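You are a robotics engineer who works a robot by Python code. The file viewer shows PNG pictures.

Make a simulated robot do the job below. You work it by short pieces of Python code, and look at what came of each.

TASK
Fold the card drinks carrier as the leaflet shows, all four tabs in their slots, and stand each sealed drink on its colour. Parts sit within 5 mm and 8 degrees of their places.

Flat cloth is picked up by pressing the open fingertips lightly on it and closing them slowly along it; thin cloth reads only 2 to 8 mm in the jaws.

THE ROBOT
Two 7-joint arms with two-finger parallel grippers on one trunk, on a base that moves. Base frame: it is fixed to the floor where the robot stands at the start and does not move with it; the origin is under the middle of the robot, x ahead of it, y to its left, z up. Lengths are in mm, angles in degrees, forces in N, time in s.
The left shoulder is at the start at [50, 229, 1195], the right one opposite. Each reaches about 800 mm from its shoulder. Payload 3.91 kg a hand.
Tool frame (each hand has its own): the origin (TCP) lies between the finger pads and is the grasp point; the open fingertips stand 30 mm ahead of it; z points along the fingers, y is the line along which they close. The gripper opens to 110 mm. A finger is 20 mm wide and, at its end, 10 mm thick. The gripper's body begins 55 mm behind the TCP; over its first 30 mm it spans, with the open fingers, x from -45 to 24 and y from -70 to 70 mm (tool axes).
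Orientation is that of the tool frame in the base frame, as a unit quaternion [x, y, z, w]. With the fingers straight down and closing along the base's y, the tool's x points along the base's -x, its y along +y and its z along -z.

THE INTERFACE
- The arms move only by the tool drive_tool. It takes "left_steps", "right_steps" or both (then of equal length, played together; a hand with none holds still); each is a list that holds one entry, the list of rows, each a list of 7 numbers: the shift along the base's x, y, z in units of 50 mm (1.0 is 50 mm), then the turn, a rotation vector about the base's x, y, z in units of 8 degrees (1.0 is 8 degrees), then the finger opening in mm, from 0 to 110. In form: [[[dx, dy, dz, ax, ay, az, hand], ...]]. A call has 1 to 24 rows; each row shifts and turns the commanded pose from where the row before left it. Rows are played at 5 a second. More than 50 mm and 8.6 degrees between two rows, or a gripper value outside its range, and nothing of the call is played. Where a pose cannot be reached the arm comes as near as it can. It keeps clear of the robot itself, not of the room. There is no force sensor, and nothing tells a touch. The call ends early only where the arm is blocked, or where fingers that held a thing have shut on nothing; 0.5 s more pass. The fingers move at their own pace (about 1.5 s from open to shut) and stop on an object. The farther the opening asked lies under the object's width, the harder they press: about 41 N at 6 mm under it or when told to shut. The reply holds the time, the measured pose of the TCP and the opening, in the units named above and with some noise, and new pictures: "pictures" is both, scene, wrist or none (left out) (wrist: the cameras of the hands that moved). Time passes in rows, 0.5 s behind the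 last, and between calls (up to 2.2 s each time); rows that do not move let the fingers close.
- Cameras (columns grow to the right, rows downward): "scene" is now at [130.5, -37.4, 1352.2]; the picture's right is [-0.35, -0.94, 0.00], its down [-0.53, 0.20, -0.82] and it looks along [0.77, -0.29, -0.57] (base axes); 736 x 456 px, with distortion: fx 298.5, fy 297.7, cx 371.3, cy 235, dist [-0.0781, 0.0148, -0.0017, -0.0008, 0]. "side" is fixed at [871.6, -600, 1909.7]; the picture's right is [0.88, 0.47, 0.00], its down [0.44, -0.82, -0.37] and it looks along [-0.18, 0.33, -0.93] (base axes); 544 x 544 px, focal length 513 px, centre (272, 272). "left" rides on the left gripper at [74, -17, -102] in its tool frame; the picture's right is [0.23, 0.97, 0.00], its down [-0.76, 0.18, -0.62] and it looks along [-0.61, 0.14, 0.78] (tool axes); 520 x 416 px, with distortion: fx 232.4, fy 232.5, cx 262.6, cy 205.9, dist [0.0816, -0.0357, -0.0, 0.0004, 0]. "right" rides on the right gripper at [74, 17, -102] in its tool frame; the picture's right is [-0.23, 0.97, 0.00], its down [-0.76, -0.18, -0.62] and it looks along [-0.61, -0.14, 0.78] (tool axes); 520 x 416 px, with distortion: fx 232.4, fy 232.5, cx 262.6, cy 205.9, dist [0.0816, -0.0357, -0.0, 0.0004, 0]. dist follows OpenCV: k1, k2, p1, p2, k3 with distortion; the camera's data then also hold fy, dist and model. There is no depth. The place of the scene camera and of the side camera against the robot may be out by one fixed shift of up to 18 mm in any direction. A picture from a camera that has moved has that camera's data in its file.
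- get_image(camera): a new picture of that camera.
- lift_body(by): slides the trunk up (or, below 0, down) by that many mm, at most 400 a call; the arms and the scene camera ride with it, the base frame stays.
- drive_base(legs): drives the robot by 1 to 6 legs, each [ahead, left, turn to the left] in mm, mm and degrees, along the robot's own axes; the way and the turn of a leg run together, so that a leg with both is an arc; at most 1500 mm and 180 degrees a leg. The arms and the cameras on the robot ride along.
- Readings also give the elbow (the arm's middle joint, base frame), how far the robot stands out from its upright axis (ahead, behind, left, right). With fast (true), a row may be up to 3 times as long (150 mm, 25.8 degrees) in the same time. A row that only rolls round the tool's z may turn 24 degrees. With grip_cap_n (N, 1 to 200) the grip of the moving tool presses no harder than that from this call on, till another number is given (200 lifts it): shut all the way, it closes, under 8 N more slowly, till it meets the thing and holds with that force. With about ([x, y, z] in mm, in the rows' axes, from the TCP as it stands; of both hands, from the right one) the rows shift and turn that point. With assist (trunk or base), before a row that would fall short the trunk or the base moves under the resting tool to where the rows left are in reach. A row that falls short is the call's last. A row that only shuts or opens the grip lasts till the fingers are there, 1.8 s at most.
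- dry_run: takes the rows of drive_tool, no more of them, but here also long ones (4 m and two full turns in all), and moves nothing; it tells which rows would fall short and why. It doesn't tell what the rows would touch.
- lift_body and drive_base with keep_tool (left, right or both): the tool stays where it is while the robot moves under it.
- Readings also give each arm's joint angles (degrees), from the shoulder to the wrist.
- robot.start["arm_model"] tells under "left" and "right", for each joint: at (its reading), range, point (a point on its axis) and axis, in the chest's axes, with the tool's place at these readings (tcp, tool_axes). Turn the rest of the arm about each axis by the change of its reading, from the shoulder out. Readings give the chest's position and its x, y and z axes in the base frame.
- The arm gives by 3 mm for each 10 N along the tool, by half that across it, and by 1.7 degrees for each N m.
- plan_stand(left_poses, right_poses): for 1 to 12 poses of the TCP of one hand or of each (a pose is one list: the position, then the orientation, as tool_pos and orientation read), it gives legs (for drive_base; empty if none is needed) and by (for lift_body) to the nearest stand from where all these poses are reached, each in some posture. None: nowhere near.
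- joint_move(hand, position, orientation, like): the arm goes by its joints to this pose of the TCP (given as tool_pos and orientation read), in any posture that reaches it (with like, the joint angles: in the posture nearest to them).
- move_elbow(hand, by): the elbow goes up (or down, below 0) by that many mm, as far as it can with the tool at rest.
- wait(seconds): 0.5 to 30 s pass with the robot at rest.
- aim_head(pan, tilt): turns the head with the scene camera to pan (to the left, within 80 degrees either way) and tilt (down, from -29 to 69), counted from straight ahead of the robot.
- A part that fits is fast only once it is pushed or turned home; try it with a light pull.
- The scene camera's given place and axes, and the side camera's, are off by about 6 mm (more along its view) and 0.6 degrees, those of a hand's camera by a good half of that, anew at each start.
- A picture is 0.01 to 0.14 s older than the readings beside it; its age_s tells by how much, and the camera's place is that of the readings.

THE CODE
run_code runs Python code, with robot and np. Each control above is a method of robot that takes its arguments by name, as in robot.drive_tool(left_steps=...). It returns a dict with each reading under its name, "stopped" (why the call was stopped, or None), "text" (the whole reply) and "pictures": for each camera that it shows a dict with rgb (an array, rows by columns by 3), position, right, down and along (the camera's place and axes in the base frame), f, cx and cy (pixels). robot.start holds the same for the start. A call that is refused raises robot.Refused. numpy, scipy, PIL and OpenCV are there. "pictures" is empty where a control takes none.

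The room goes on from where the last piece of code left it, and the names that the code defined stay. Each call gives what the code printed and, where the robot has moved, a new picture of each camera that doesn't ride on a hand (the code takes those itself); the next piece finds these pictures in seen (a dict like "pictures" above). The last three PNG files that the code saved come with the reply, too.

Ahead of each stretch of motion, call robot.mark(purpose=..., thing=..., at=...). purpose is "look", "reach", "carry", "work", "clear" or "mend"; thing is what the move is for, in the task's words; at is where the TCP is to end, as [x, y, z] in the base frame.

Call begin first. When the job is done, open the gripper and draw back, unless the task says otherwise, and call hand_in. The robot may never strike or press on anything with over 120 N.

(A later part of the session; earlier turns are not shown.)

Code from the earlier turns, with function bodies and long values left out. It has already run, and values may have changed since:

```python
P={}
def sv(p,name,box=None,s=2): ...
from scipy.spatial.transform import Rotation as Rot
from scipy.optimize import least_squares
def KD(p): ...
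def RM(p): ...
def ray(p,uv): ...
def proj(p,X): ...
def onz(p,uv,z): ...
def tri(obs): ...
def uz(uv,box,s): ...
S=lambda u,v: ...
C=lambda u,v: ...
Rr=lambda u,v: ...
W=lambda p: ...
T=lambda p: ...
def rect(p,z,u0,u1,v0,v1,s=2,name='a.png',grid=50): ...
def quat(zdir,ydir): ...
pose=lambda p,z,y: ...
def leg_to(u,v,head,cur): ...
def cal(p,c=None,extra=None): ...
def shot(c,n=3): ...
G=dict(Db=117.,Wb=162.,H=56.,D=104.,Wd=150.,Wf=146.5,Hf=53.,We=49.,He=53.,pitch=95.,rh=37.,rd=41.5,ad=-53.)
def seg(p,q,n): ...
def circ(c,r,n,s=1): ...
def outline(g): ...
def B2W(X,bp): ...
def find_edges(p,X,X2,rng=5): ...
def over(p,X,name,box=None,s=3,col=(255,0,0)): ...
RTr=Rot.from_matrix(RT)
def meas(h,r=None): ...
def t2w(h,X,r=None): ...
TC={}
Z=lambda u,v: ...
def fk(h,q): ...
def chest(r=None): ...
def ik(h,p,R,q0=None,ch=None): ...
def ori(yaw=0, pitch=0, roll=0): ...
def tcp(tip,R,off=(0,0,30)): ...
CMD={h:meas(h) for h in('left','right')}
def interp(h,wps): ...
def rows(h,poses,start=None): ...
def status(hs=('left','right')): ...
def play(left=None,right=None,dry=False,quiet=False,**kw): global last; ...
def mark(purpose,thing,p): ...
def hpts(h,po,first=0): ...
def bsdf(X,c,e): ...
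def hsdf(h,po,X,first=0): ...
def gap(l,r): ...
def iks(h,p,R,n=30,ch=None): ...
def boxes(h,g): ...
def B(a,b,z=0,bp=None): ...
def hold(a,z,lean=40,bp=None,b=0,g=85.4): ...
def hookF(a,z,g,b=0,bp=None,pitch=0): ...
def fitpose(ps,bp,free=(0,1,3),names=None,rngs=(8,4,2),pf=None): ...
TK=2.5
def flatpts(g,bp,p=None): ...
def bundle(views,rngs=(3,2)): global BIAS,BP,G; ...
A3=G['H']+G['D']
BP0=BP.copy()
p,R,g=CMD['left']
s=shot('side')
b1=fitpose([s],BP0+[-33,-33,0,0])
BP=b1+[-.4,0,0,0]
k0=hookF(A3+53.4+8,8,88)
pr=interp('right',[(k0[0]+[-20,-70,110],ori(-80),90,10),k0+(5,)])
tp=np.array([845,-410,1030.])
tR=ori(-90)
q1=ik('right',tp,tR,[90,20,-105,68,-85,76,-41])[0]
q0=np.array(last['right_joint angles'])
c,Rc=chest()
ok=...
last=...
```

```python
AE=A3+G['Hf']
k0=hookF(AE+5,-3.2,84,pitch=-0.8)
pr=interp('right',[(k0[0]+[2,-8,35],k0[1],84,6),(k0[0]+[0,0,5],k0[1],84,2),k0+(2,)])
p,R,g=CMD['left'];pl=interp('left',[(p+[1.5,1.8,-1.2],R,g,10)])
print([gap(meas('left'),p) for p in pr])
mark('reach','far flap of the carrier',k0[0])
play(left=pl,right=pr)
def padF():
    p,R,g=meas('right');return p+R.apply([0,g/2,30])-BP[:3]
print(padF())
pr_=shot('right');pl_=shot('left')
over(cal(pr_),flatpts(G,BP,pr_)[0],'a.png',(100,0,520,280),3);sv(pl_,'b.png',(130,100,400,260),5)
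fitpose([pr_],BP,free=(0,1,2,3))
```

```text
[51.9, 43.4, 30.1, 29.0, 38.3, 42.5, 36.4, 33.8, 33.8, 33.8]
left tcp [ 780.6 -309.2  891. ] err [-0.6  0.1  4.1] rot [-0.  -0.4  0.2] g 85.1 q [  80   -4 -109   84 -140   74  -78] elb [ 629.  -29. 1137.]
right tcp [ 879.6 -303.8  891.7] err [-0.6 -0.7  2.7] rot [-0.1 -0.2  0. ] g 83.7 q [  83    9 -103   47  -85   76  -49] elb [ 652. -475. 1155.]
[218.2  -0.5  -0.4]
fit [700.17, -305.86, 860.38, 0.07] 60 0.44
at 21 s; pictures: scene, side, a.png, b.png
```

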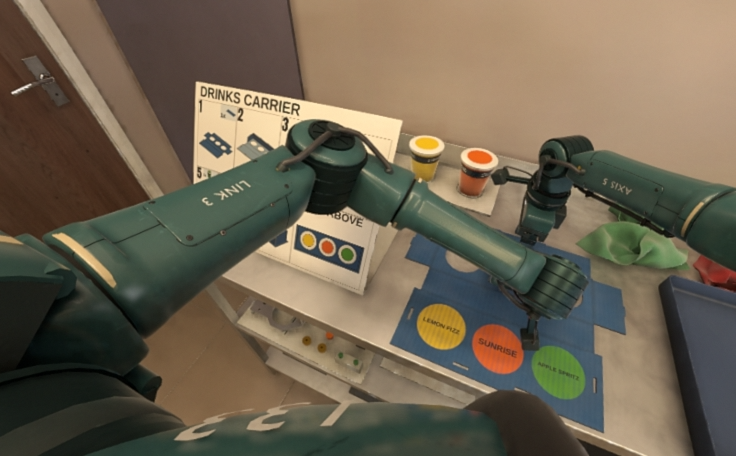

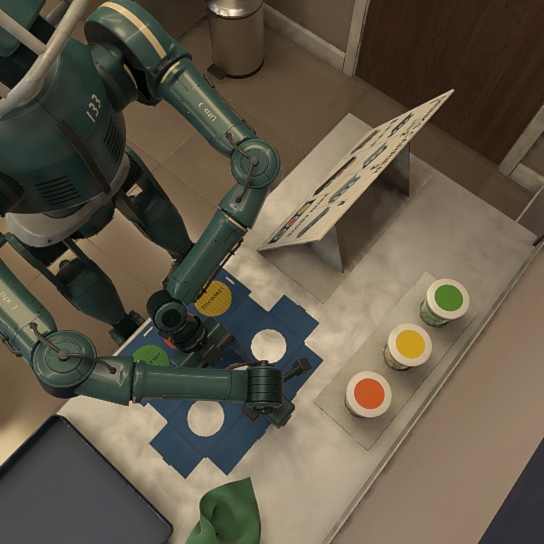

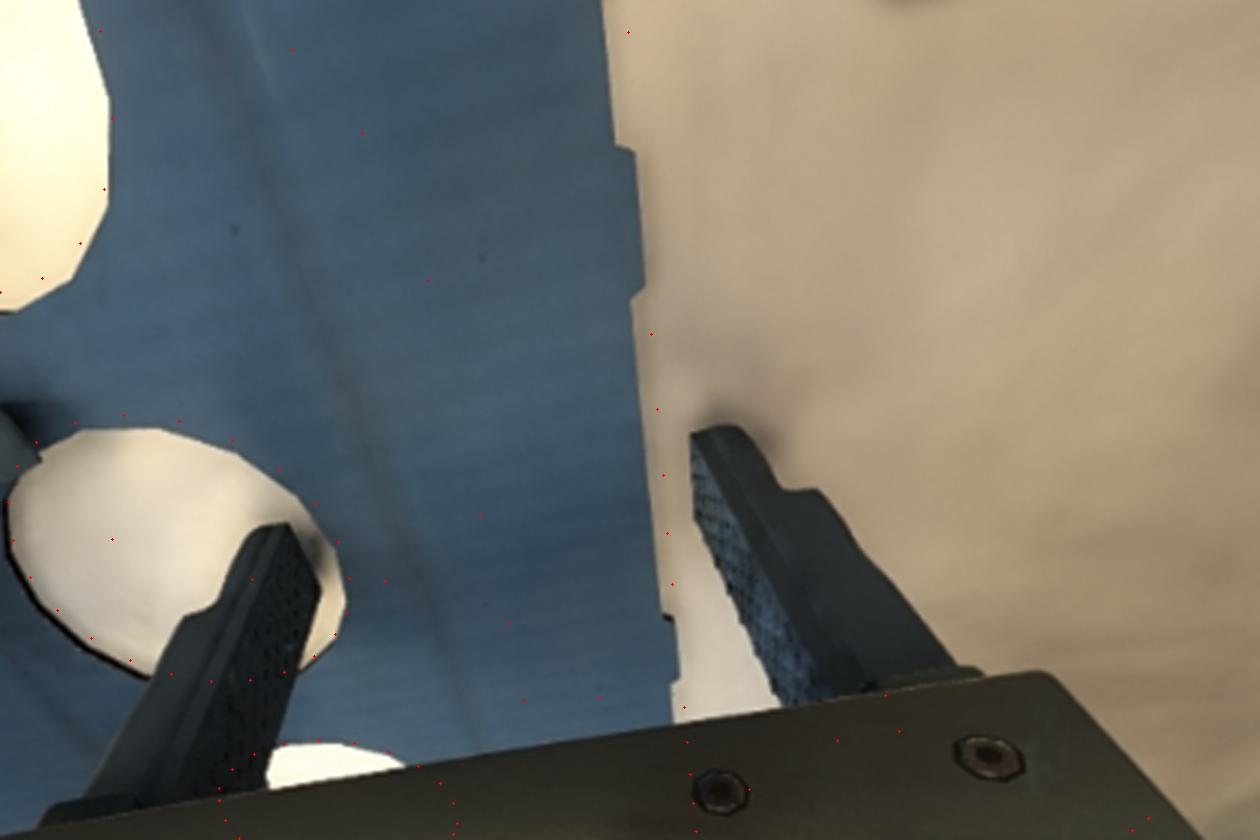

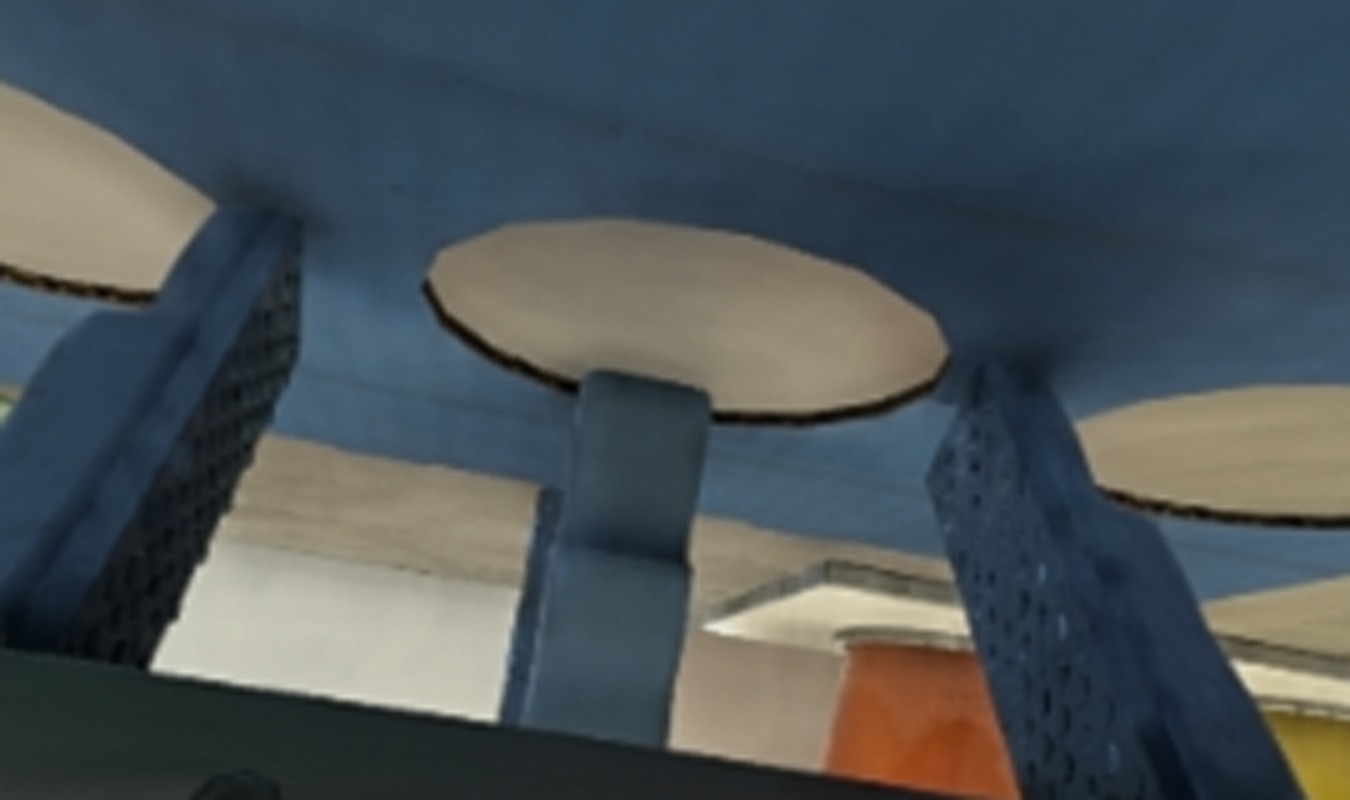

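```python
def intool(h,uv,z):
    return onz(cal(TC[h]),uv,z)
for uv in ((641,420),(649,500),(655,560)): print(intool('right',uz(uv,(100,0),3),27.5))
for uv in ((692,433),(693,518)): print('pad',intool('right',uz(uv,(100,0),3),30))
for uv in ((372,460),(412,560)): print('crease',intool('right',uz(uv,(100,0),3),28.2))
fitpose([shot('side')],BP)
fitpose([pl_],BP,free=(0,1,2,3))
```

```text
[15.8 32.9 27.5]
[-1.7 32.9 27.5]
[-16.9  32.9  27.5]
pad [ 9.6 42.6 30. ]
pad [-9.8 41.9 30. ]
crease [ 19.8 -19.7  28.2]
crease [ -4.8 -19.1  28.2]
fit [702.98, -304.22, 861.6, 0.08] 158 0.1
fit [705.12, -304.86, 860.0, 0.09] 74 0.35
at 21 s; pictures: none, as the robot has not moved
```

```python
def relfit(p,bp,ptsf=None,rngs=(10,5,2,2),sr=.3):
    ex=np.zeros(6);X,X2=ptsf(p) if ptsf else flatpts(G,bp,p)
    for rg in rngs:
        ok,q,n=find_edges(cal(p,extra=ex),X,X2,rg)
        def f(x):
            e=((proj(cal(p,extra=x),X)-q)*n).sum(1)[ok]/max(.4,rg/4)
            return np.concatenate([np.sign(e)*np.sqrt(np.log1p(e*e)),x/np.array([4,4,4,sr,sr,sr])])
        s=least_squares(f,ex);ex=s.x
    print('rel',np.round(ex,2).tolist(),ok.sum(),round(float(np.median(np.abs(((proj(cal(p,extra=ex),X)-q)*n).sum(1)[ok]))),2))
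    return cal(p,extra=ex)
def toolpt(h,pc,X):
    t=cal(TC[h]);return T(pc['position']+((np.array(X,float)-t['position'])@RM(t).T)@RM(pc))
pc=relfit(pr_,BP);print(toolpt('right',pc,[[0,42,30],[0,-42,30]])-BP[:3])
over(pc,flatpts(G,BP,pr_)[0],'a.png',(0,0,420,280),3)
pc2=relfit(pl_,BP);print(toolpt('left',pc2,[[10,47,30],[10,-47,30]])-BP[:3])
over(pc2,np.vstack([flatpts(G,BP,pl_)[0],W(toolpt('right',pc,[[x,y,z] for x in(-10,10) for y in(-52,-42) for z in(30,0)]))]),'b.png',(130,100,400,260),5)
```

```text
rel [1.65, -1.4, -3.38, -0.0, 0.13, 0.22] 58 0.25
[[222.4   0.2   0.5]
 [138.4   0.2   1.2]]
rel [1.66, 1.25, -1.64, -0.01, -0.01, 0.01] 68 0.21
[[ 88.   40.2   1.5]
 [ 88.5 -53.8   1.6]]
at 21 s; pictures: a.png, b.png
```

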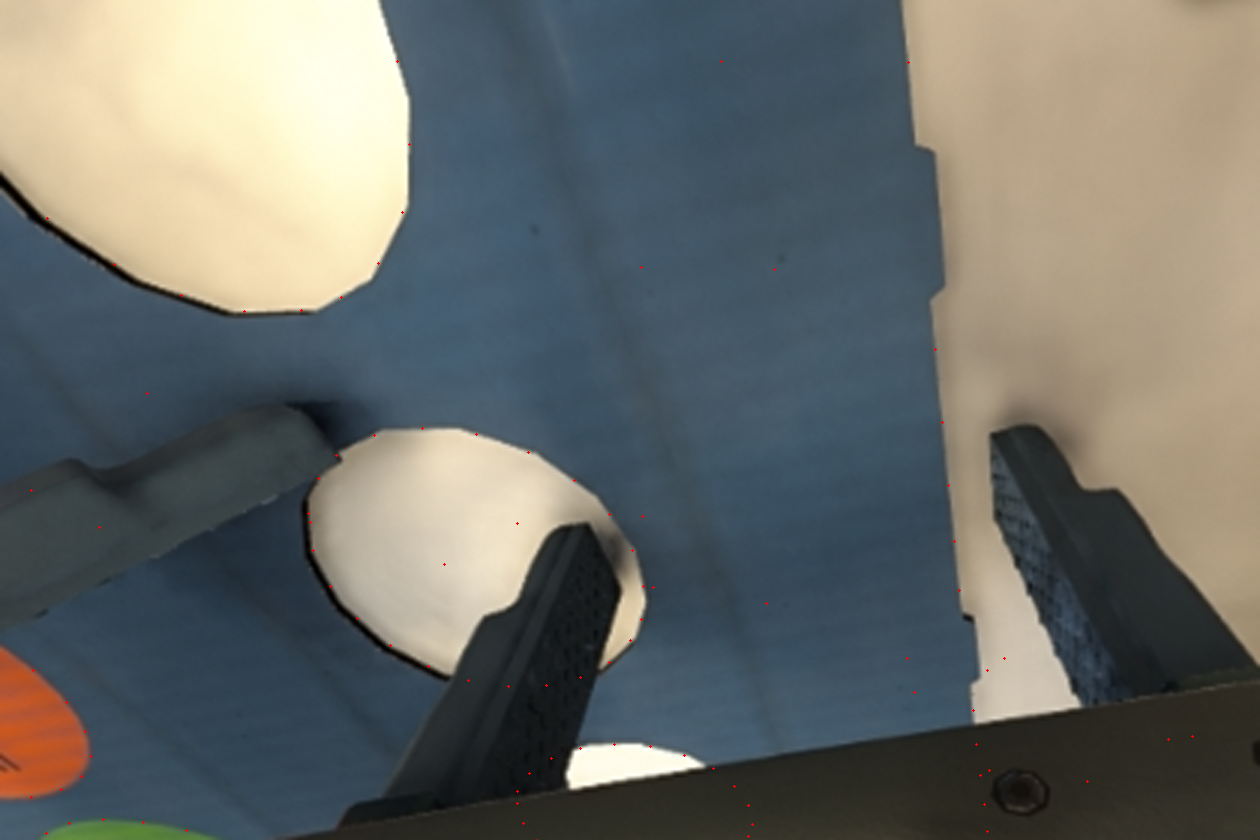

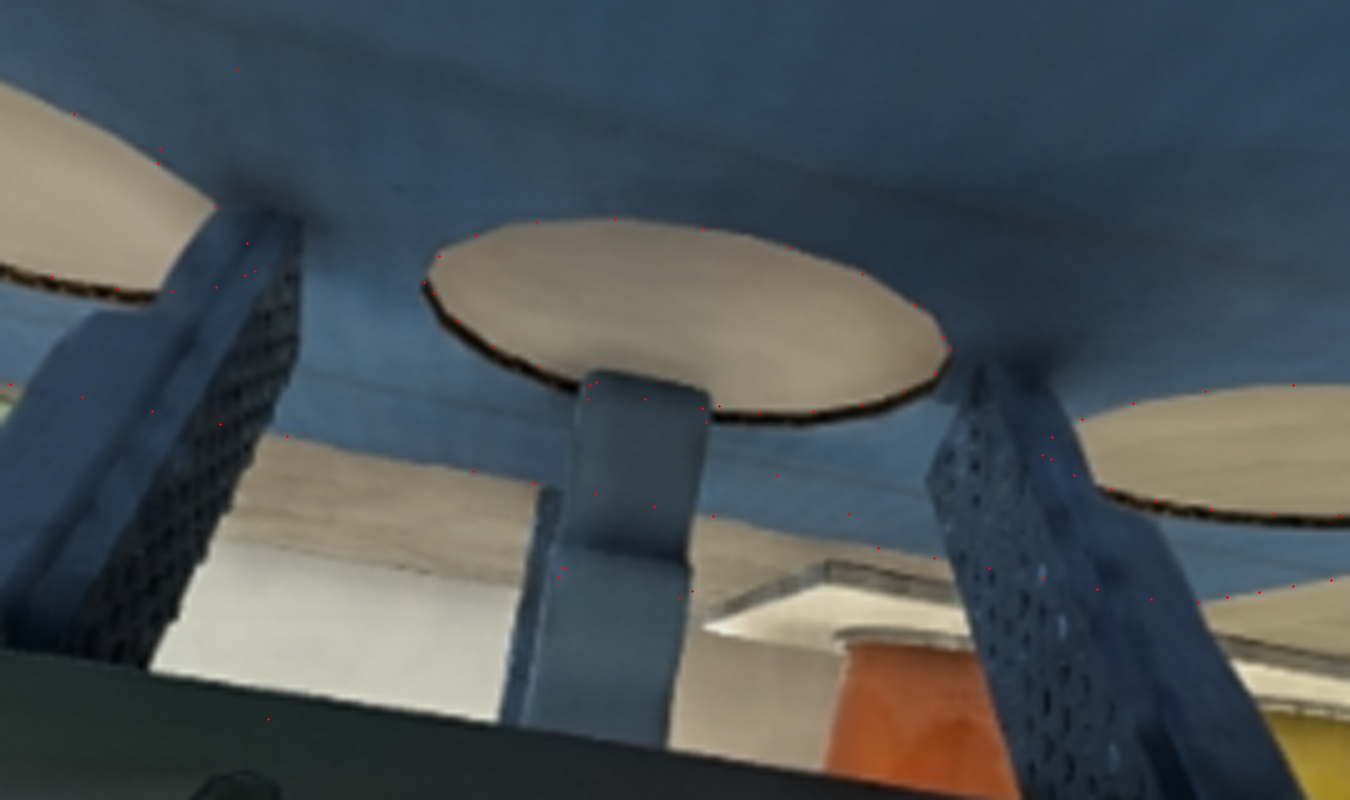

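```python
OFF=np.array([-3.6,1.8])
def hF(a,z,g=84,pitch=-0.8): return hookF(a+OFF[0],z+OFF[1],g,pitch=pitch)
def arc(f,r): return r*np.cos(np.radians(f)),-1.25+r*np.sin(np.radians(f))
pr=interp('right',[hF(AE-2,-3.3)+(3,)])
pr.append(pr[-1])
for f in (2,8,16,25,34,43,52,60,65):
    x,z=arc(f,53.4-2.1-1.4*f/65);pr.append(hF(A3+x,z))
gs=[gap(meas('left'),p) for p in pr];print(gs)
assert min(gs)>3
mark('work','far flap of the carrier',pr[-1][0])
play(right=pr)
pr_=shot('right');pl_=shot('left')
sv(pr_,'a.png');sv(pl_,'b.png',(0,50,520,260),3)
```

```text
[32.0, 29.5, 28.4, 28.4, 28.3, 28.1, 26.9, 24.3, 21.7, 16.5, 10.5, 4.6, 0.6]
Traceback (most recent call last):
  File "code23", line 10, in <module>
    assert min(gs)>3
           ^^^^^^^^^
AssertionError
at 21 s; pictures: none, as the robot has not moved
```

```python
pr=[hF(AE+5,-3.6,79),hF(AE+1.5,-3.3,74),hF(AE-1,-3.3,74),hF(AE-2,-3.3,74)]
for f in (2,8,16,25,34,43,52,60,63):
    x,z=arc(f,53.4-2.1-1.4*f/65);pr.append(hF(A3+x,z,74))
gs=[gap(meas('left'),p) for p in pr];print(gs)
assert min(gs)>3
mark('work','far flap of the carrier',pr[-1][0])
play(right=pr)
pr_=shot('right');pl_=shot('left')
sv(pr_,'a.png');sv(pl_,'b.png',(0,50,520,260),3)
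```

```text
[34.5, 35.5, 33.9, 33.3, 33.1, 32.7, 31.9, 29.2, 27.3, 26.3, 20.5, 14.6, 12.2]
right tcp [ 844.5 -303.   936.2] err [-1.4  0.1 -1. ] rot [-0.1 -0.4 -0.1] g 74.0 q [  89   17 -103   66  -85   78  -39] elb [ 649. -520. 1187.]
at 24 s; pictures: scene, side, a.png, b.png
```

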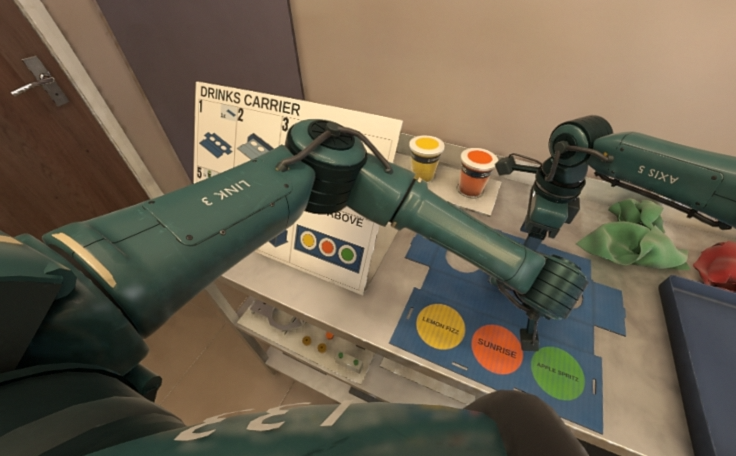

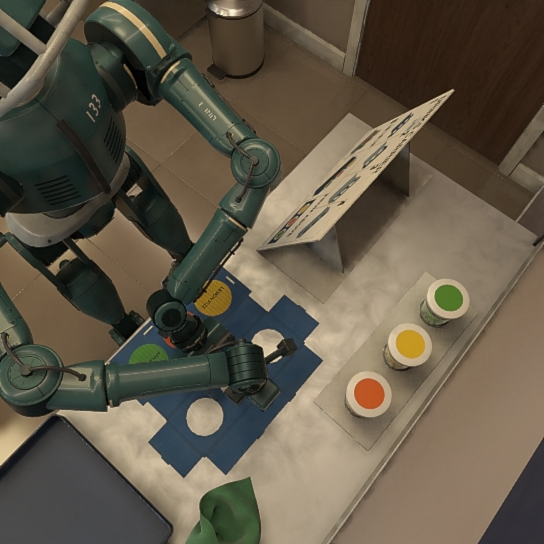

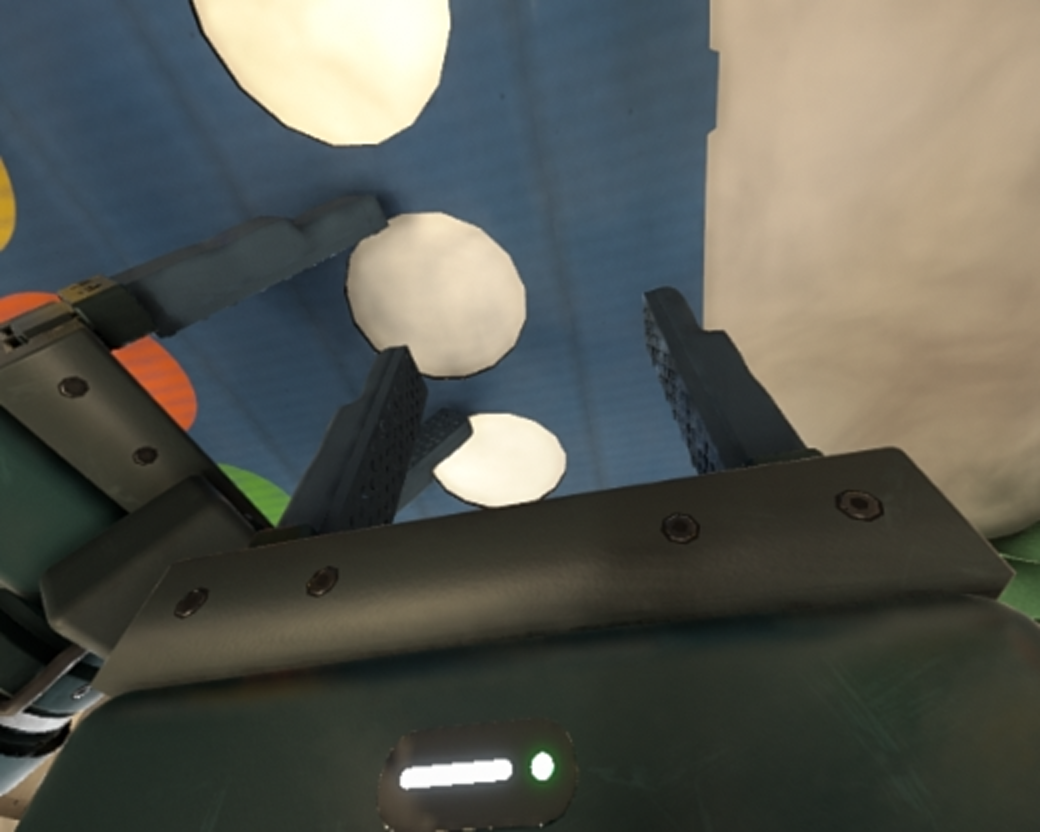

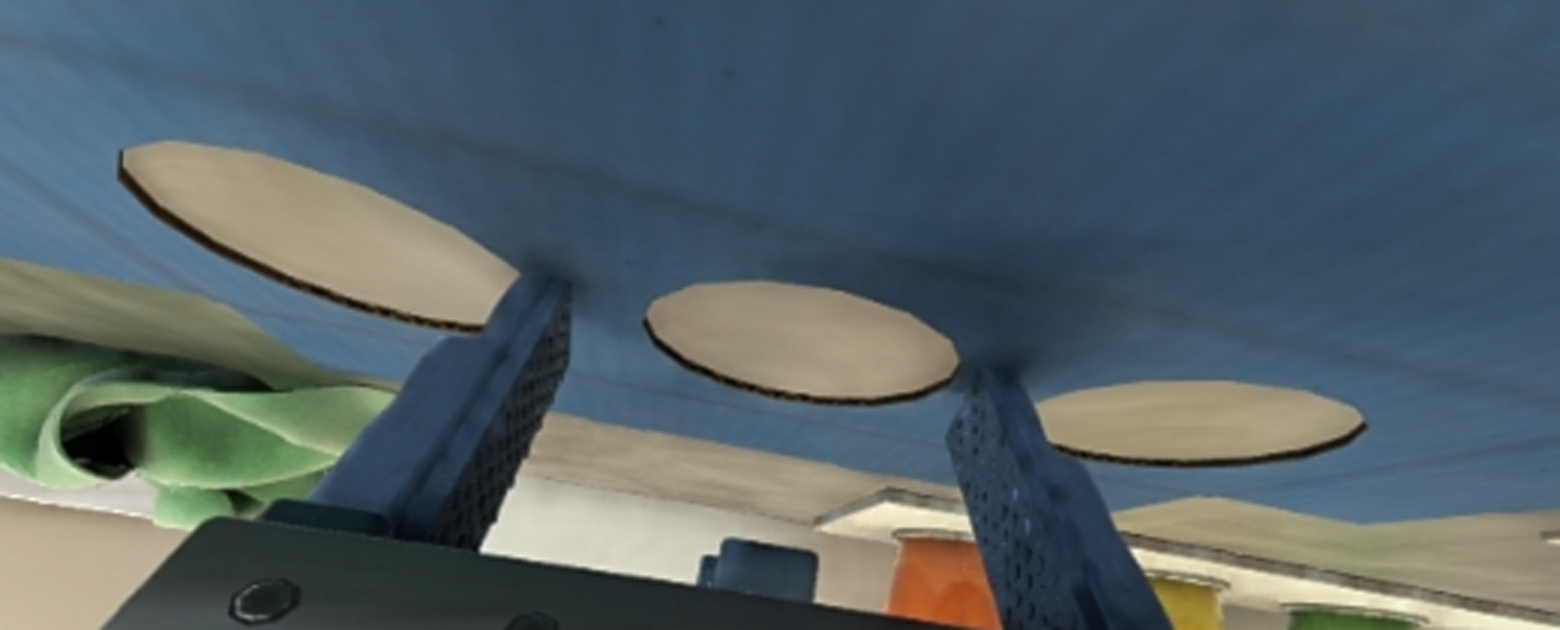

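```python
b2=fitpose([shot('side')],BP);status()
pc=relfit(pr_,BP);print(toolpt('right',pc,[[0,37,30],[0,-37,30]])-BP[:3], 'planned',A3+x,z)
pc2=relfit(pl_,BP);print(toolpt('left',pc2,[[10,47,30],[10,-47,30]])-BP[:3])
# fingertips of each hand as seen by the other
over(pc,W(toolpt('left',pc2,[[x_,y_,z_] for x_ in(-10,10) for y_ in(-42.5,42.5,52.5) for z_ in(30,0)])),'a.png',(120,80,270,260),6)
```

```text
fit [701.64, -303.47, 861.6, -0.37] 164 0.1
left tcp [ 779.4 -309.1  892.1] err [-1.8  0.3  5.2] rot [-0.  -0.4 -0.1] g 85.1 q [  80   -3 -109   84 -140   74  -78] elb [ 630.  -27. 1139.]
right tcp [ 844.5 -303.   936.2] err [-1.4  0.1 -1. ] rot [-0.1 -0.4 -0.1] g 74.0 q [  89   17 -103   66  -85   78  -39] elb [ 649. -520. 1187.]
rel [0.96, -1.14, -4.3, 0.1, 0.61, -0.02] 64 0.23
[[182.7   1.2  47.4]
 [108.7   0.7  47.4]] planned 183.1014154603552 43.24960737650305
rel [0.18, 0.89, -0.81, 0.04, 0.27, -0.13] 71 0.23
[[ 88.2  40.2   1.4]
 [ 88.8 -53.8   1.5]]
at 24 s; pictures: a.png
```

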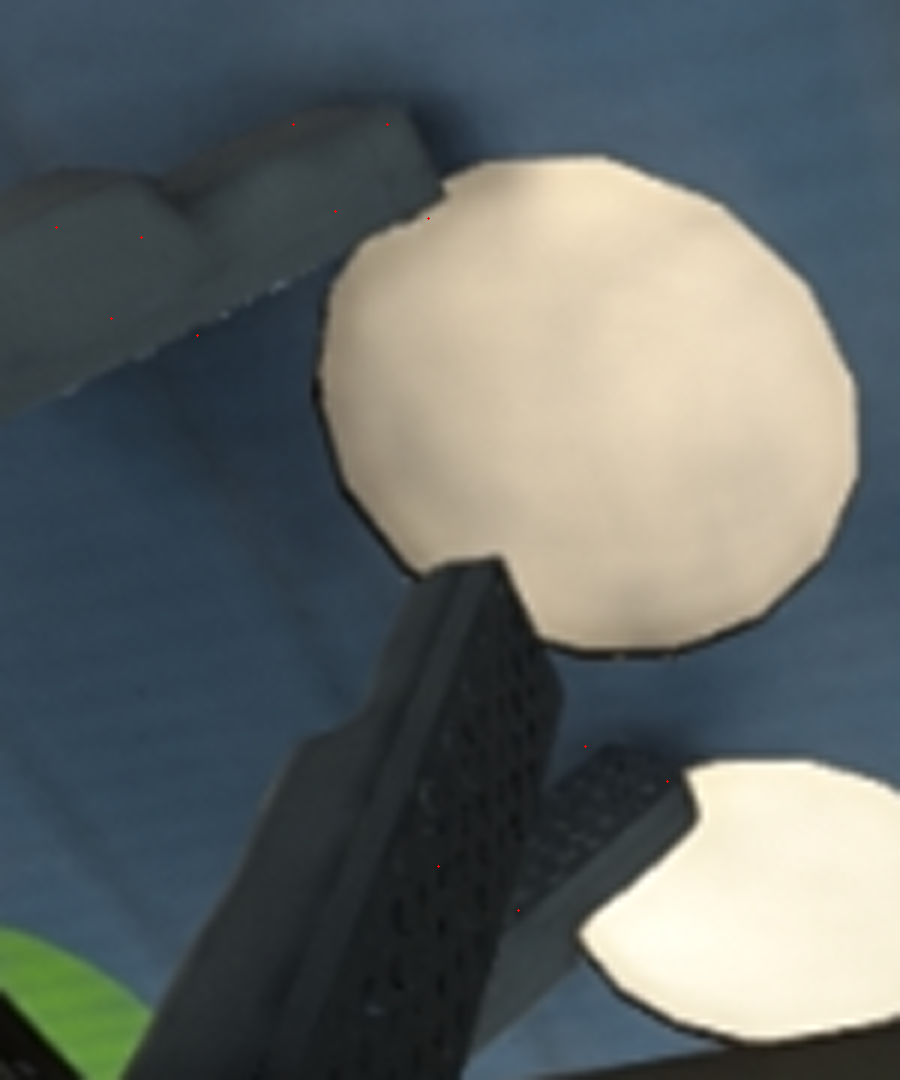

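```python
BP=b2.copy();OFF=np.array([-2.0,1.5])
pr=interp('right',[hF(AE+3,10,78)+(4,),hF(AE+3,-3.5,78)+(2,),hF(AE-4.5,-3.3,78)+(3,)])
mark('mend','far flap of the carrier',pr[-1][0])
play(right=pr);status(['left'])
pr_=shot('right');pc=relfit(pr_,BP);print(toolpt('right',pc,[[0,39,30],[0,-39,30]])-BP[:3]);sv(pr_,'a.png',(150,60,420,250),4)
fitpose([shot('side')],BP)
pr=[]
for f in (1,6,12):
    x,z=arc(f,53.4-4.7);pr.append(hF(A3+x,z,78))
mark('work','far flap of the carrier',pr[-1][0])
play(right=pr);status(['left'])
pr_=shot('right');pl_=shot('left')
sv(pr_,'b.png',(150,60,420,250),4);sv(pl_,'c.png',(0,50,520,260),3)
```

```text
right tcp [ 873.9 -305.7  890.4] err [ 3.4 -1.1  0.1] rot [ 0.1 -0.7  0. ] g 78.1 q [  84   11 -103   52  -86   75  -46] elb [ 651. -491. 1159.]
left tcp [ 779.4 -309.1  892.1] err [-1.8  0.3  5.2] rot [ 0.1 -0.4  0. ] g 85.1 q [  80   -3 -109   84 -140   74  -78] elb [ 629.  -28. 1136.]
rel [2.12, -0.45, -1.37, 0.07, 0.26, 0.26] 59 0.23
[[213.7  -2.    0.7]
 [135.7  -1.5   0.4]]
fit [701.61, -303.55, 861.6, -0.37] 157 0.1
right tcp [ 872.5 -305.2  901.4] err [ 3.4 -0.7 -1.1] rot [-0.1 -0.6 -0. ] g 78.2 q [  85   12 -103   54  -86   76  -46] elb [ 650. -492. 1164.]
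left tcp [ 779.  -309.4  892.3] err [-2.2 -0.1  5.4] rot [-0.  -0.3 -0.1] g 85.1 q [  81   -3 -109   84 -140   74  -78] elb [ 630.  -29. 1141.]
at 27 s; pictures: scene, side, a.png, b.png, c.png
```

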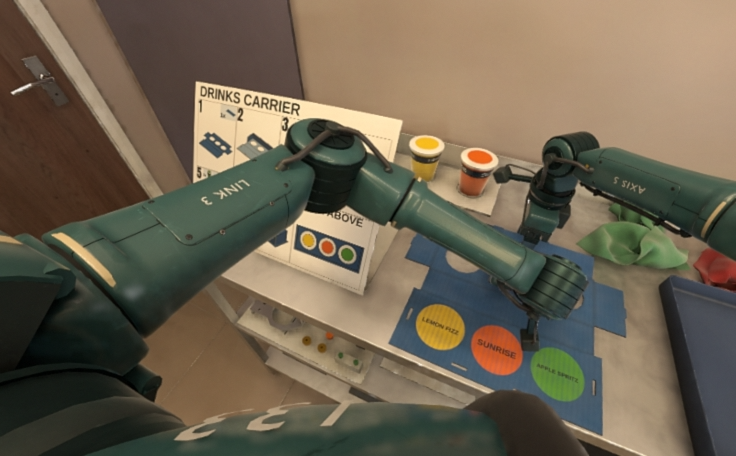

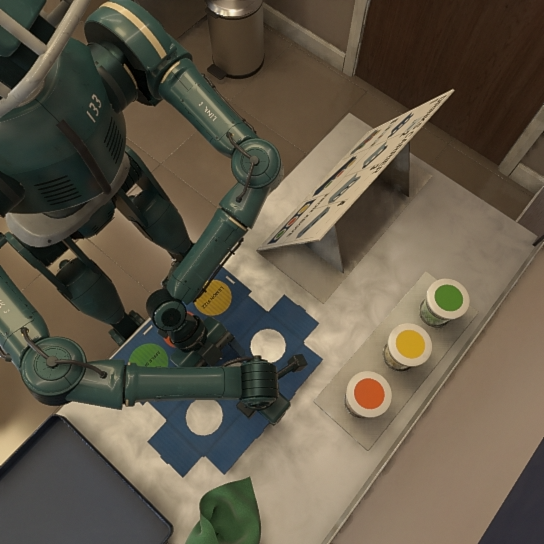

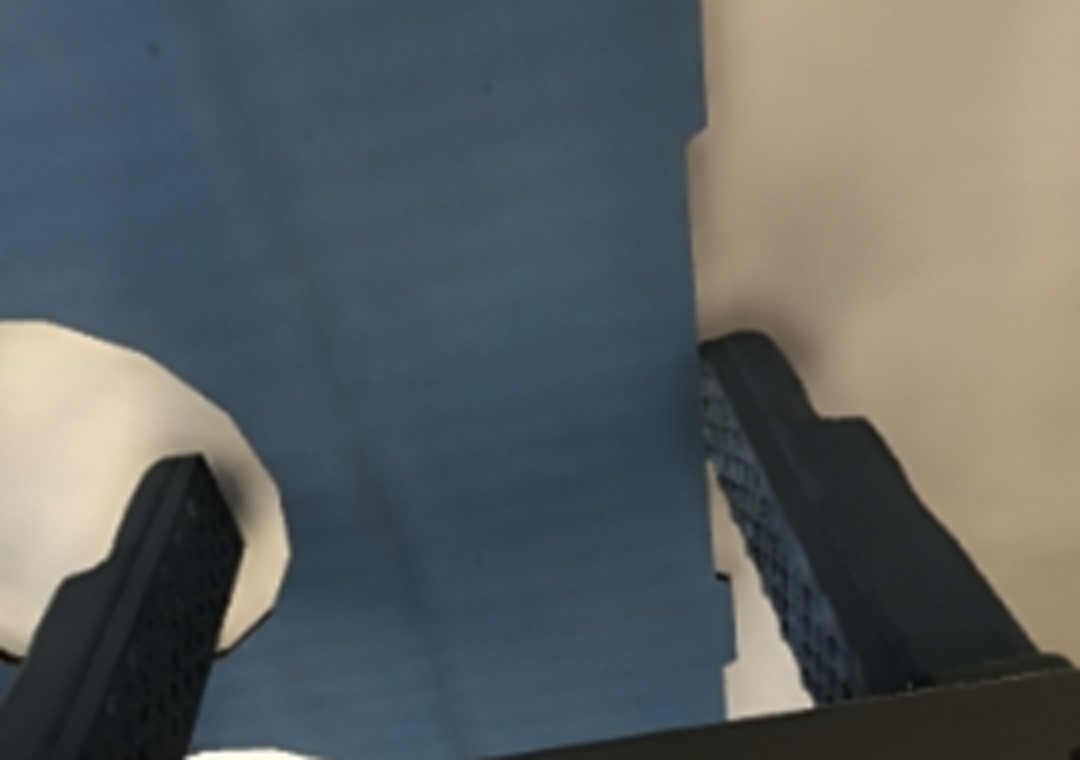

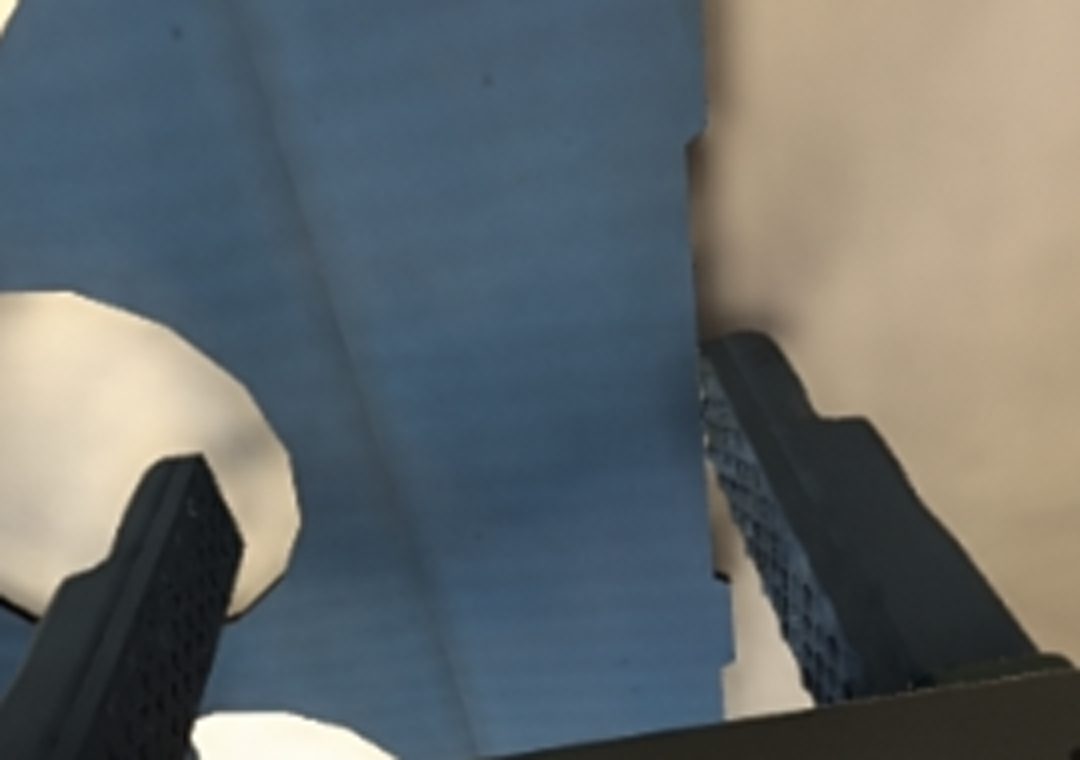

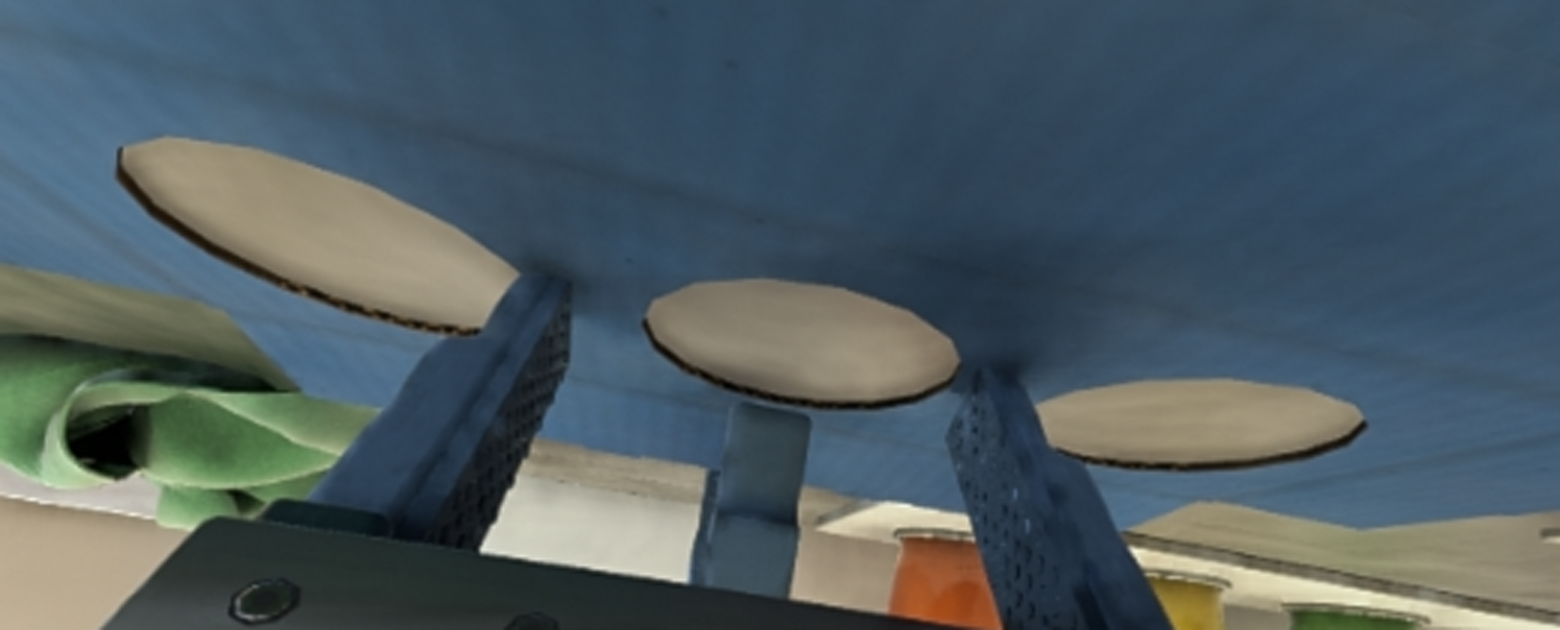

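```python
def arc2(f,px=4.7,pz=6.5): return (53.4-px)*np.cos(np.radians(f)),-1.25+(53.4-pz)*np.sin(np.radians(f))
pr=[]
for f in (18,27,36,45):
    x,z=arc2(f);pr.append(hF(A3+x,z,78))
mark('work','far flap of the carrier',pr[-1][0])
play(right=pr);status(['left'])
pr_=shot('right');pl_=shot('left')
sv(pr_,'b.png',(150,60,420,250),4);sv(pl_,'c.png',(0,50,520,260),3)
```

```text
right tcp [ 855.9 -304.7  925.5] err [-0.  -0.2 -0.1] rot [-0.1 -0.2  0. ] g 77.0 q [  88   15 -102   61  -85   78  -42] elb [ 649. -512. 1179.]
left tcp [ 778.4 -309.4  891.3] err [-2.8 -0.1  4.4] rot [ 0.1 -0.2 -0.1] g 85.1 q [  80   -3 -109   84 -140   74  -78] elb [ 628.  -30. 1140.]
at 28 s; pictures: scene, side, b.png, c.png
```

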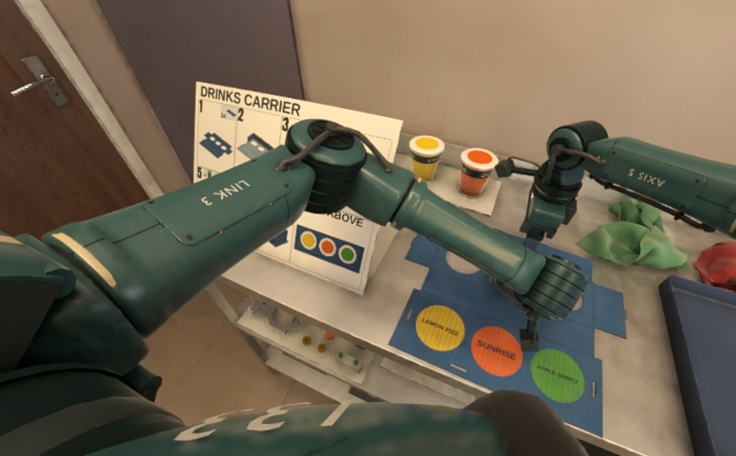

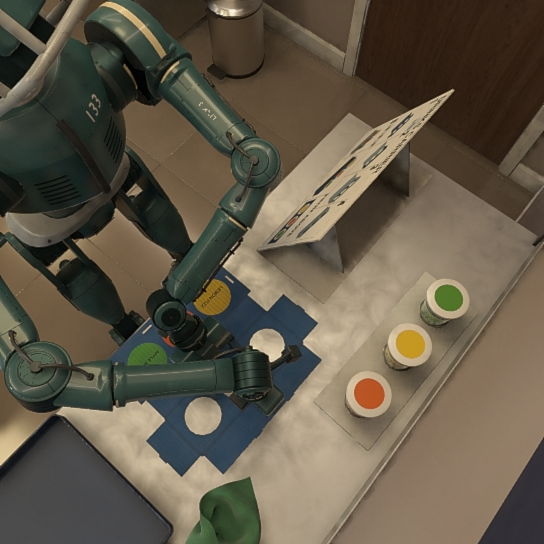

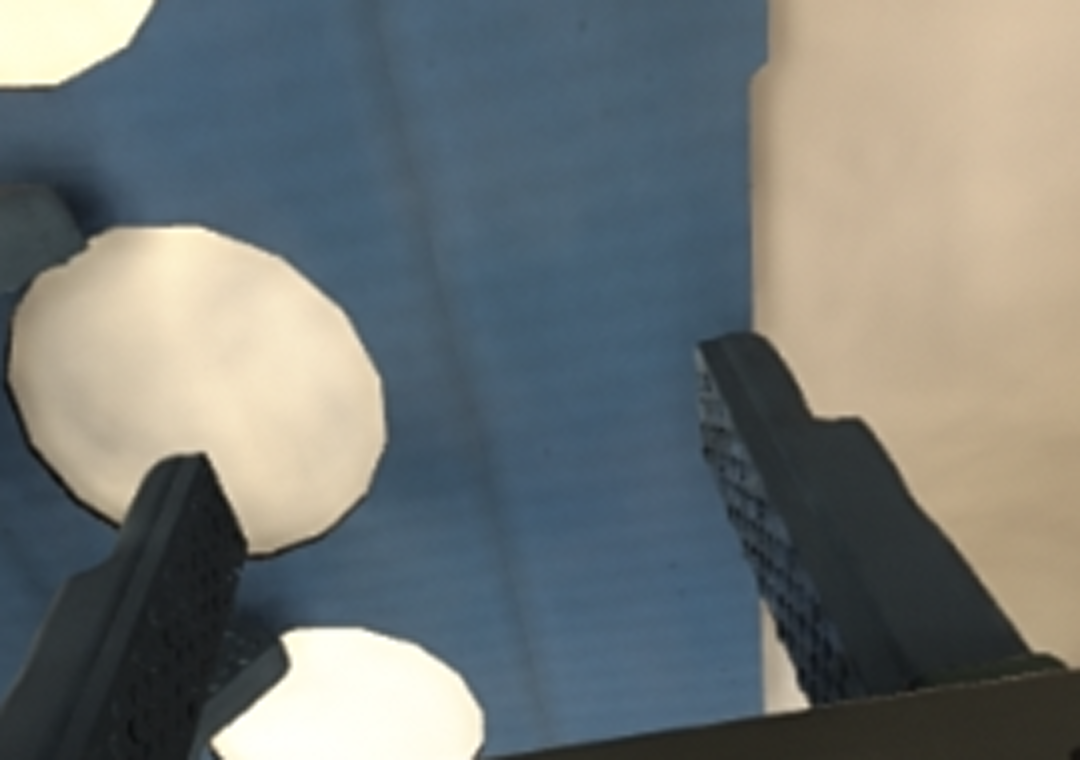

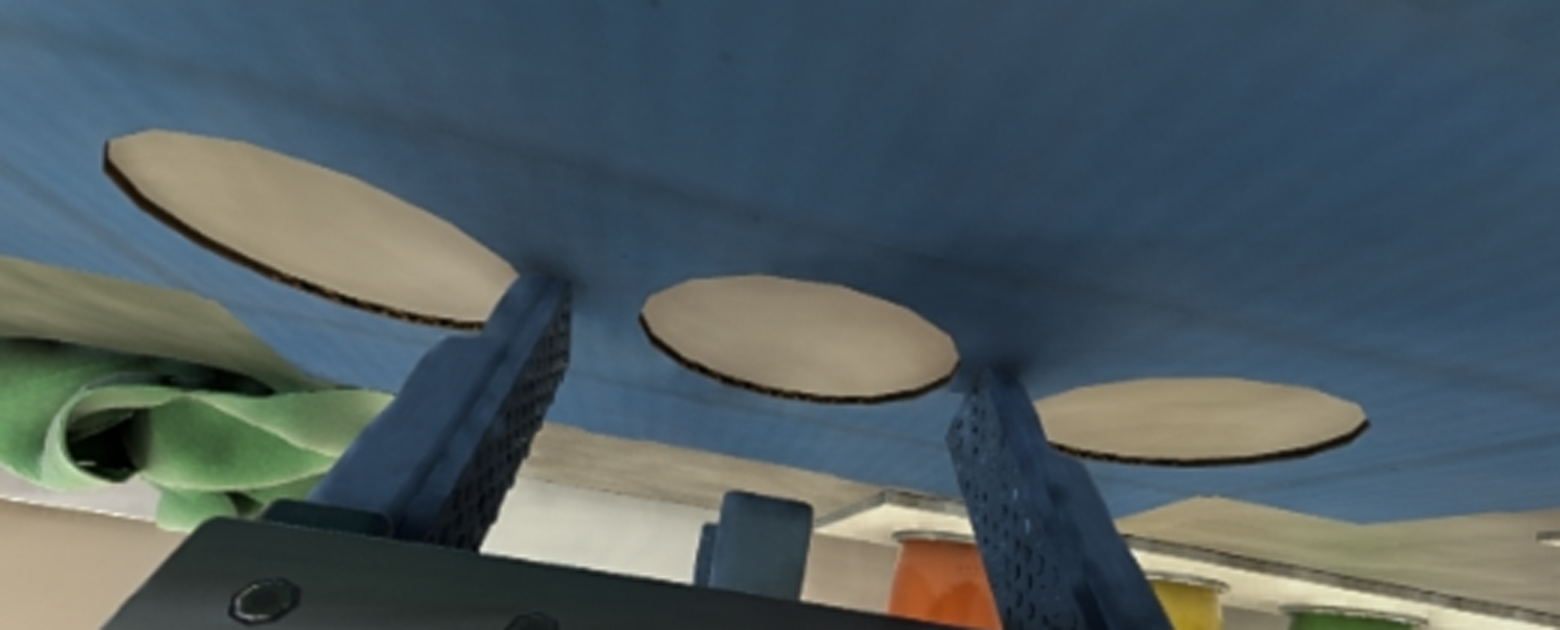

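```python
HZ=-1.25
def frames(ang):
    t1,t2,t3,tL,tR=np.radians(ang)
    def hinge(F,pt,ax,t):
        R,c=F;Q=Rot.from_rotvec(np.array(ax,float)*t).as_matrix();pt=np.array(pt,float);return R@Q,c+R@(pt-Q@pt)
    F={'base':(np.eye(3),np.zeros(3))}
    F['back']=hinge(F['base'],[0,0,HZ],[0,-1,0],t1);F['deck']=hinge(F['back'],[G['H'],0,HZ],[0,-1,0],t2)
    F['front']=hinge(F['deck'],[A3,0,HZ],[0,-1,0],t3);F['endL']=hinge(F['deck'],[0,G['Wd'],HZ],[1,0,0],tL);F['endR']=hinge(F['deck'],[0,-G['Wd'],HZ],[-1,0,0],tR)
    return F
def panelpt(nm,X,ang,bp=None):
    R,c=frames(ang)[nm];return T(B2W(np.array(X,float)@R.T+c,BP if bp is None else bp))
def foldpts(ang,bp=None,p=None,names=None):
    bp=BP if bp is None else bp
    nm,X,Tn=outline(G);nm=np.array(nm);F=frames(ang);A=np.zeros((len(X),3));A2=A.copy();N=A.copy()
    disc=(X[:,0]<-5)&(X[:,0]>-100)&(np.abs(X[:,1])<145)
    for k,(R,c) in F.items():
        m=nm==k;z=np.zeros((m.sum(),1));A[m]=B2W(np.hstack([X[m],z])@R.T+c,bp);A2[m]=B2W(np.hstack([X[m]+Tn[m],z])@R.T+c,bp);N[m]=B2W(np.hstack([X[m],z+1])@R.T+c,bp)-A[m]
    if p is not None:
        t=A2-A;n=np.cross(t,N);d=p['position']-A;top=(d*N).sum(1)>0;f=(((d*n).sum(1)>0)==top)&~disc
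        A[f]-=TK*N[f];t[~top]*=-1;A2=A+t
    m=np.ones(len(nm),bool) if names is None else np.isin(nm,names)
    return A[m],A2[m]
def fitang(ps,ang,free,names=None,rngs=(8,4,2)):
    ang=np.array(ang,float);free=list(free)
    for rg in rngs:
        obs=[find_edges(p,*foldpts(ang,None,p,names),rg) for p in ps]
        def f(x):
            a=ang.copy();a[free]=x
            return np.concatenate([((proj(p,foldpts(a,None,p,names)[0])-q)*n).sum(1)[ok] for p,(ok,q,n) in zip(ps,obs)]+[(x-ang[free])*.001])
        s=least_squares(f,ang[free],loss='cauchy',f_scale=max(.4,rg/4));ang[free]=s.x
    print('ang',ang,len(s.fun),round(float(np.median(np.abs(s.fun))),2));return ang
BP=fitpose([shot('side')],BP)
pc2=relfit(pl_,BP,lambda p:foldpts([0]*5,None,p,['deck','endL','endR']));print(toolpt('left',pc2,[[10,47,30],[10,-47,30]])-BP[:3])
fitang([pc2],[0]*5,[2],['front'])
```

```text
fit [698.32, -303.88, 861.6, -0.7] 154 0.16
rel [-0.23, 0.31, -1.41, 0.03, -0.06, 0.03] 56 0.17
[[ 90.2  39.7   1.5]
 [ 90.  -54.3   1.5]]
ang [0.  0.  4.8 0.  0. ] 16 0.14
at 28 s; pictures: none, as the robot has not moved
```

```python
_b=BP.copy();BP=b1.copy()
q=relfit(P['left4'],BP,lambda p:foldpts([0]*5,None,p,['deck','endL','endR']));fitang([q],[0]*5,[2],['front'])
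BP=_b
pc=relfit(pr_,BP,lambda p:foldpts([0]*5,None,p,['deck','base','back']));print(toolpt('right',pc,[[0,38.5,30]])-BP[:3],A3+x,z)
fitang([pc],[0]*5,[2],['front'])
over(pc2,foldpts([0]*5,None,pc2)[0],'a.png',(0,50,520,260),3)
```

```text
rel [1.34, 1.07, -1.71, -0.06, -0.06, -0.04] 54 0.22
ang [0.  0.  0.2 0.  0. ] 16 0.22
rel [0.93, -1.25, -2.42, 0.07, 0.23, 0.2] 54 0.24
[[198.2  -1.   35.2]] 194.86383325330175 31.913308037649074
ang [0.  0.  4.1 0.  0. ] 7 0.05
at 28 s; pictures: a.png
```

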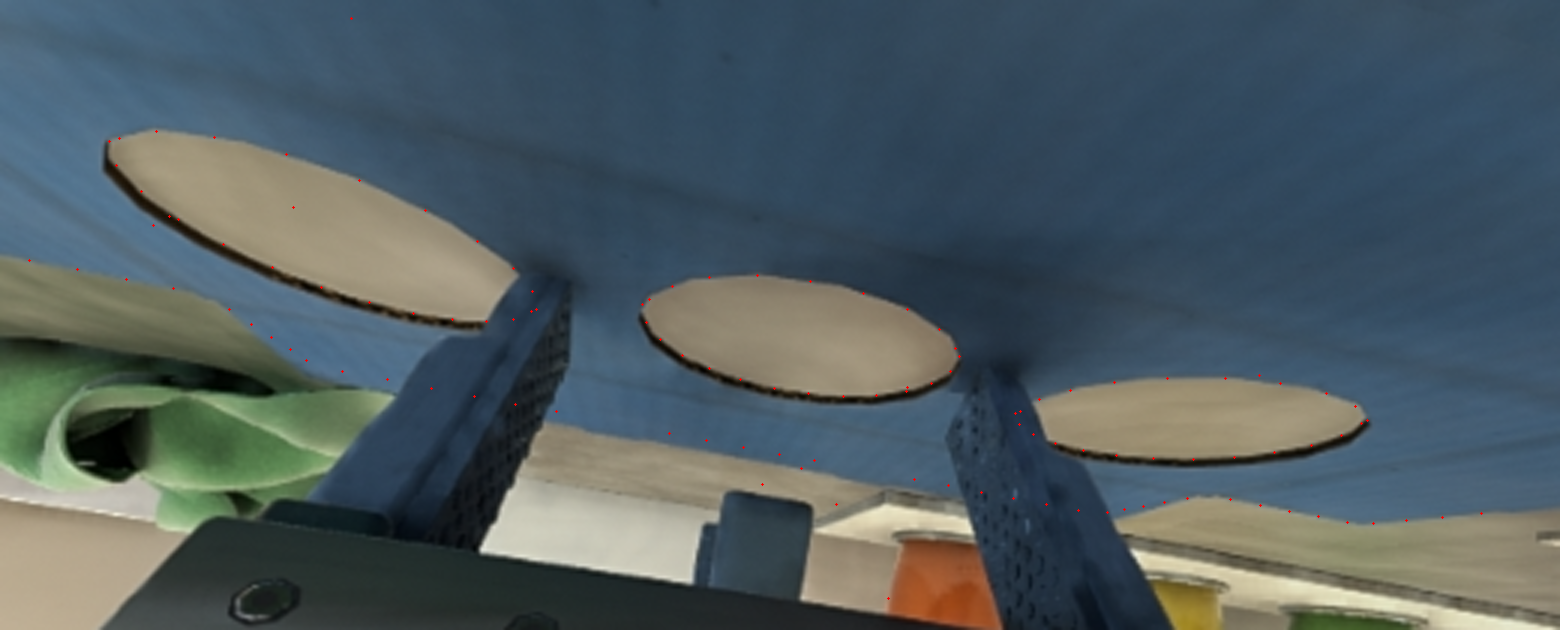

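```python
OFF=np.array([-2.0,1.0])
pr=interp('right',[hF(AE+4,14,78)+(3,),hF(AE+3,-2.3,78)+(2,),hF(AE-3.5,-2.0,78)+(2,)])
for f in (7,13,20,28,37,46,54,58):
    x,z=arc2(f,4.2,6);pr.append(hF(A3+x,z-4.7,78))
p,R,g=CMD['left'];pl=interp('left',[(p+[0,0,-1.5],R,g,4)])
print([gap(meas('left'),p) for p in pr])
mark('mend','far flap of the carrier',pr[-1][0])
play(left=pl,right=pr)
pr_=shot('right');pl_=shot('left')
sv(pr_,'b.png',(150,60,420,250),4);sv(pl_,'c.png',(0,50,520,260),3)
```

```text
[25.7, 32.3, 35.6, 35.3, 34.9, 32.8, 29.8, 28.7, 27.6, 25.9, 23.0, 19.7, 17.9, 13.5, 10.6]
left tcp [ 777.9 -309.8  891.3] err [-3.2 -0.5  5.9] rot [ 0.1 -0.2 -0.1] g 85.1 q [  80   -3 -109   84 -140   74  -78] elb [ 628.  -30. 1140.]
right tcp [ 849.3 -305.7  928.2] err [ 5.1 -0.   0.8] rot [-0.1 -1.1 -0.3] g 78.0 q [  89   17 -104   66  -85   76  -38] elb [ 647. -520. 1184.]
at 32 s; pictures: scene, side, b.png, c.png
```

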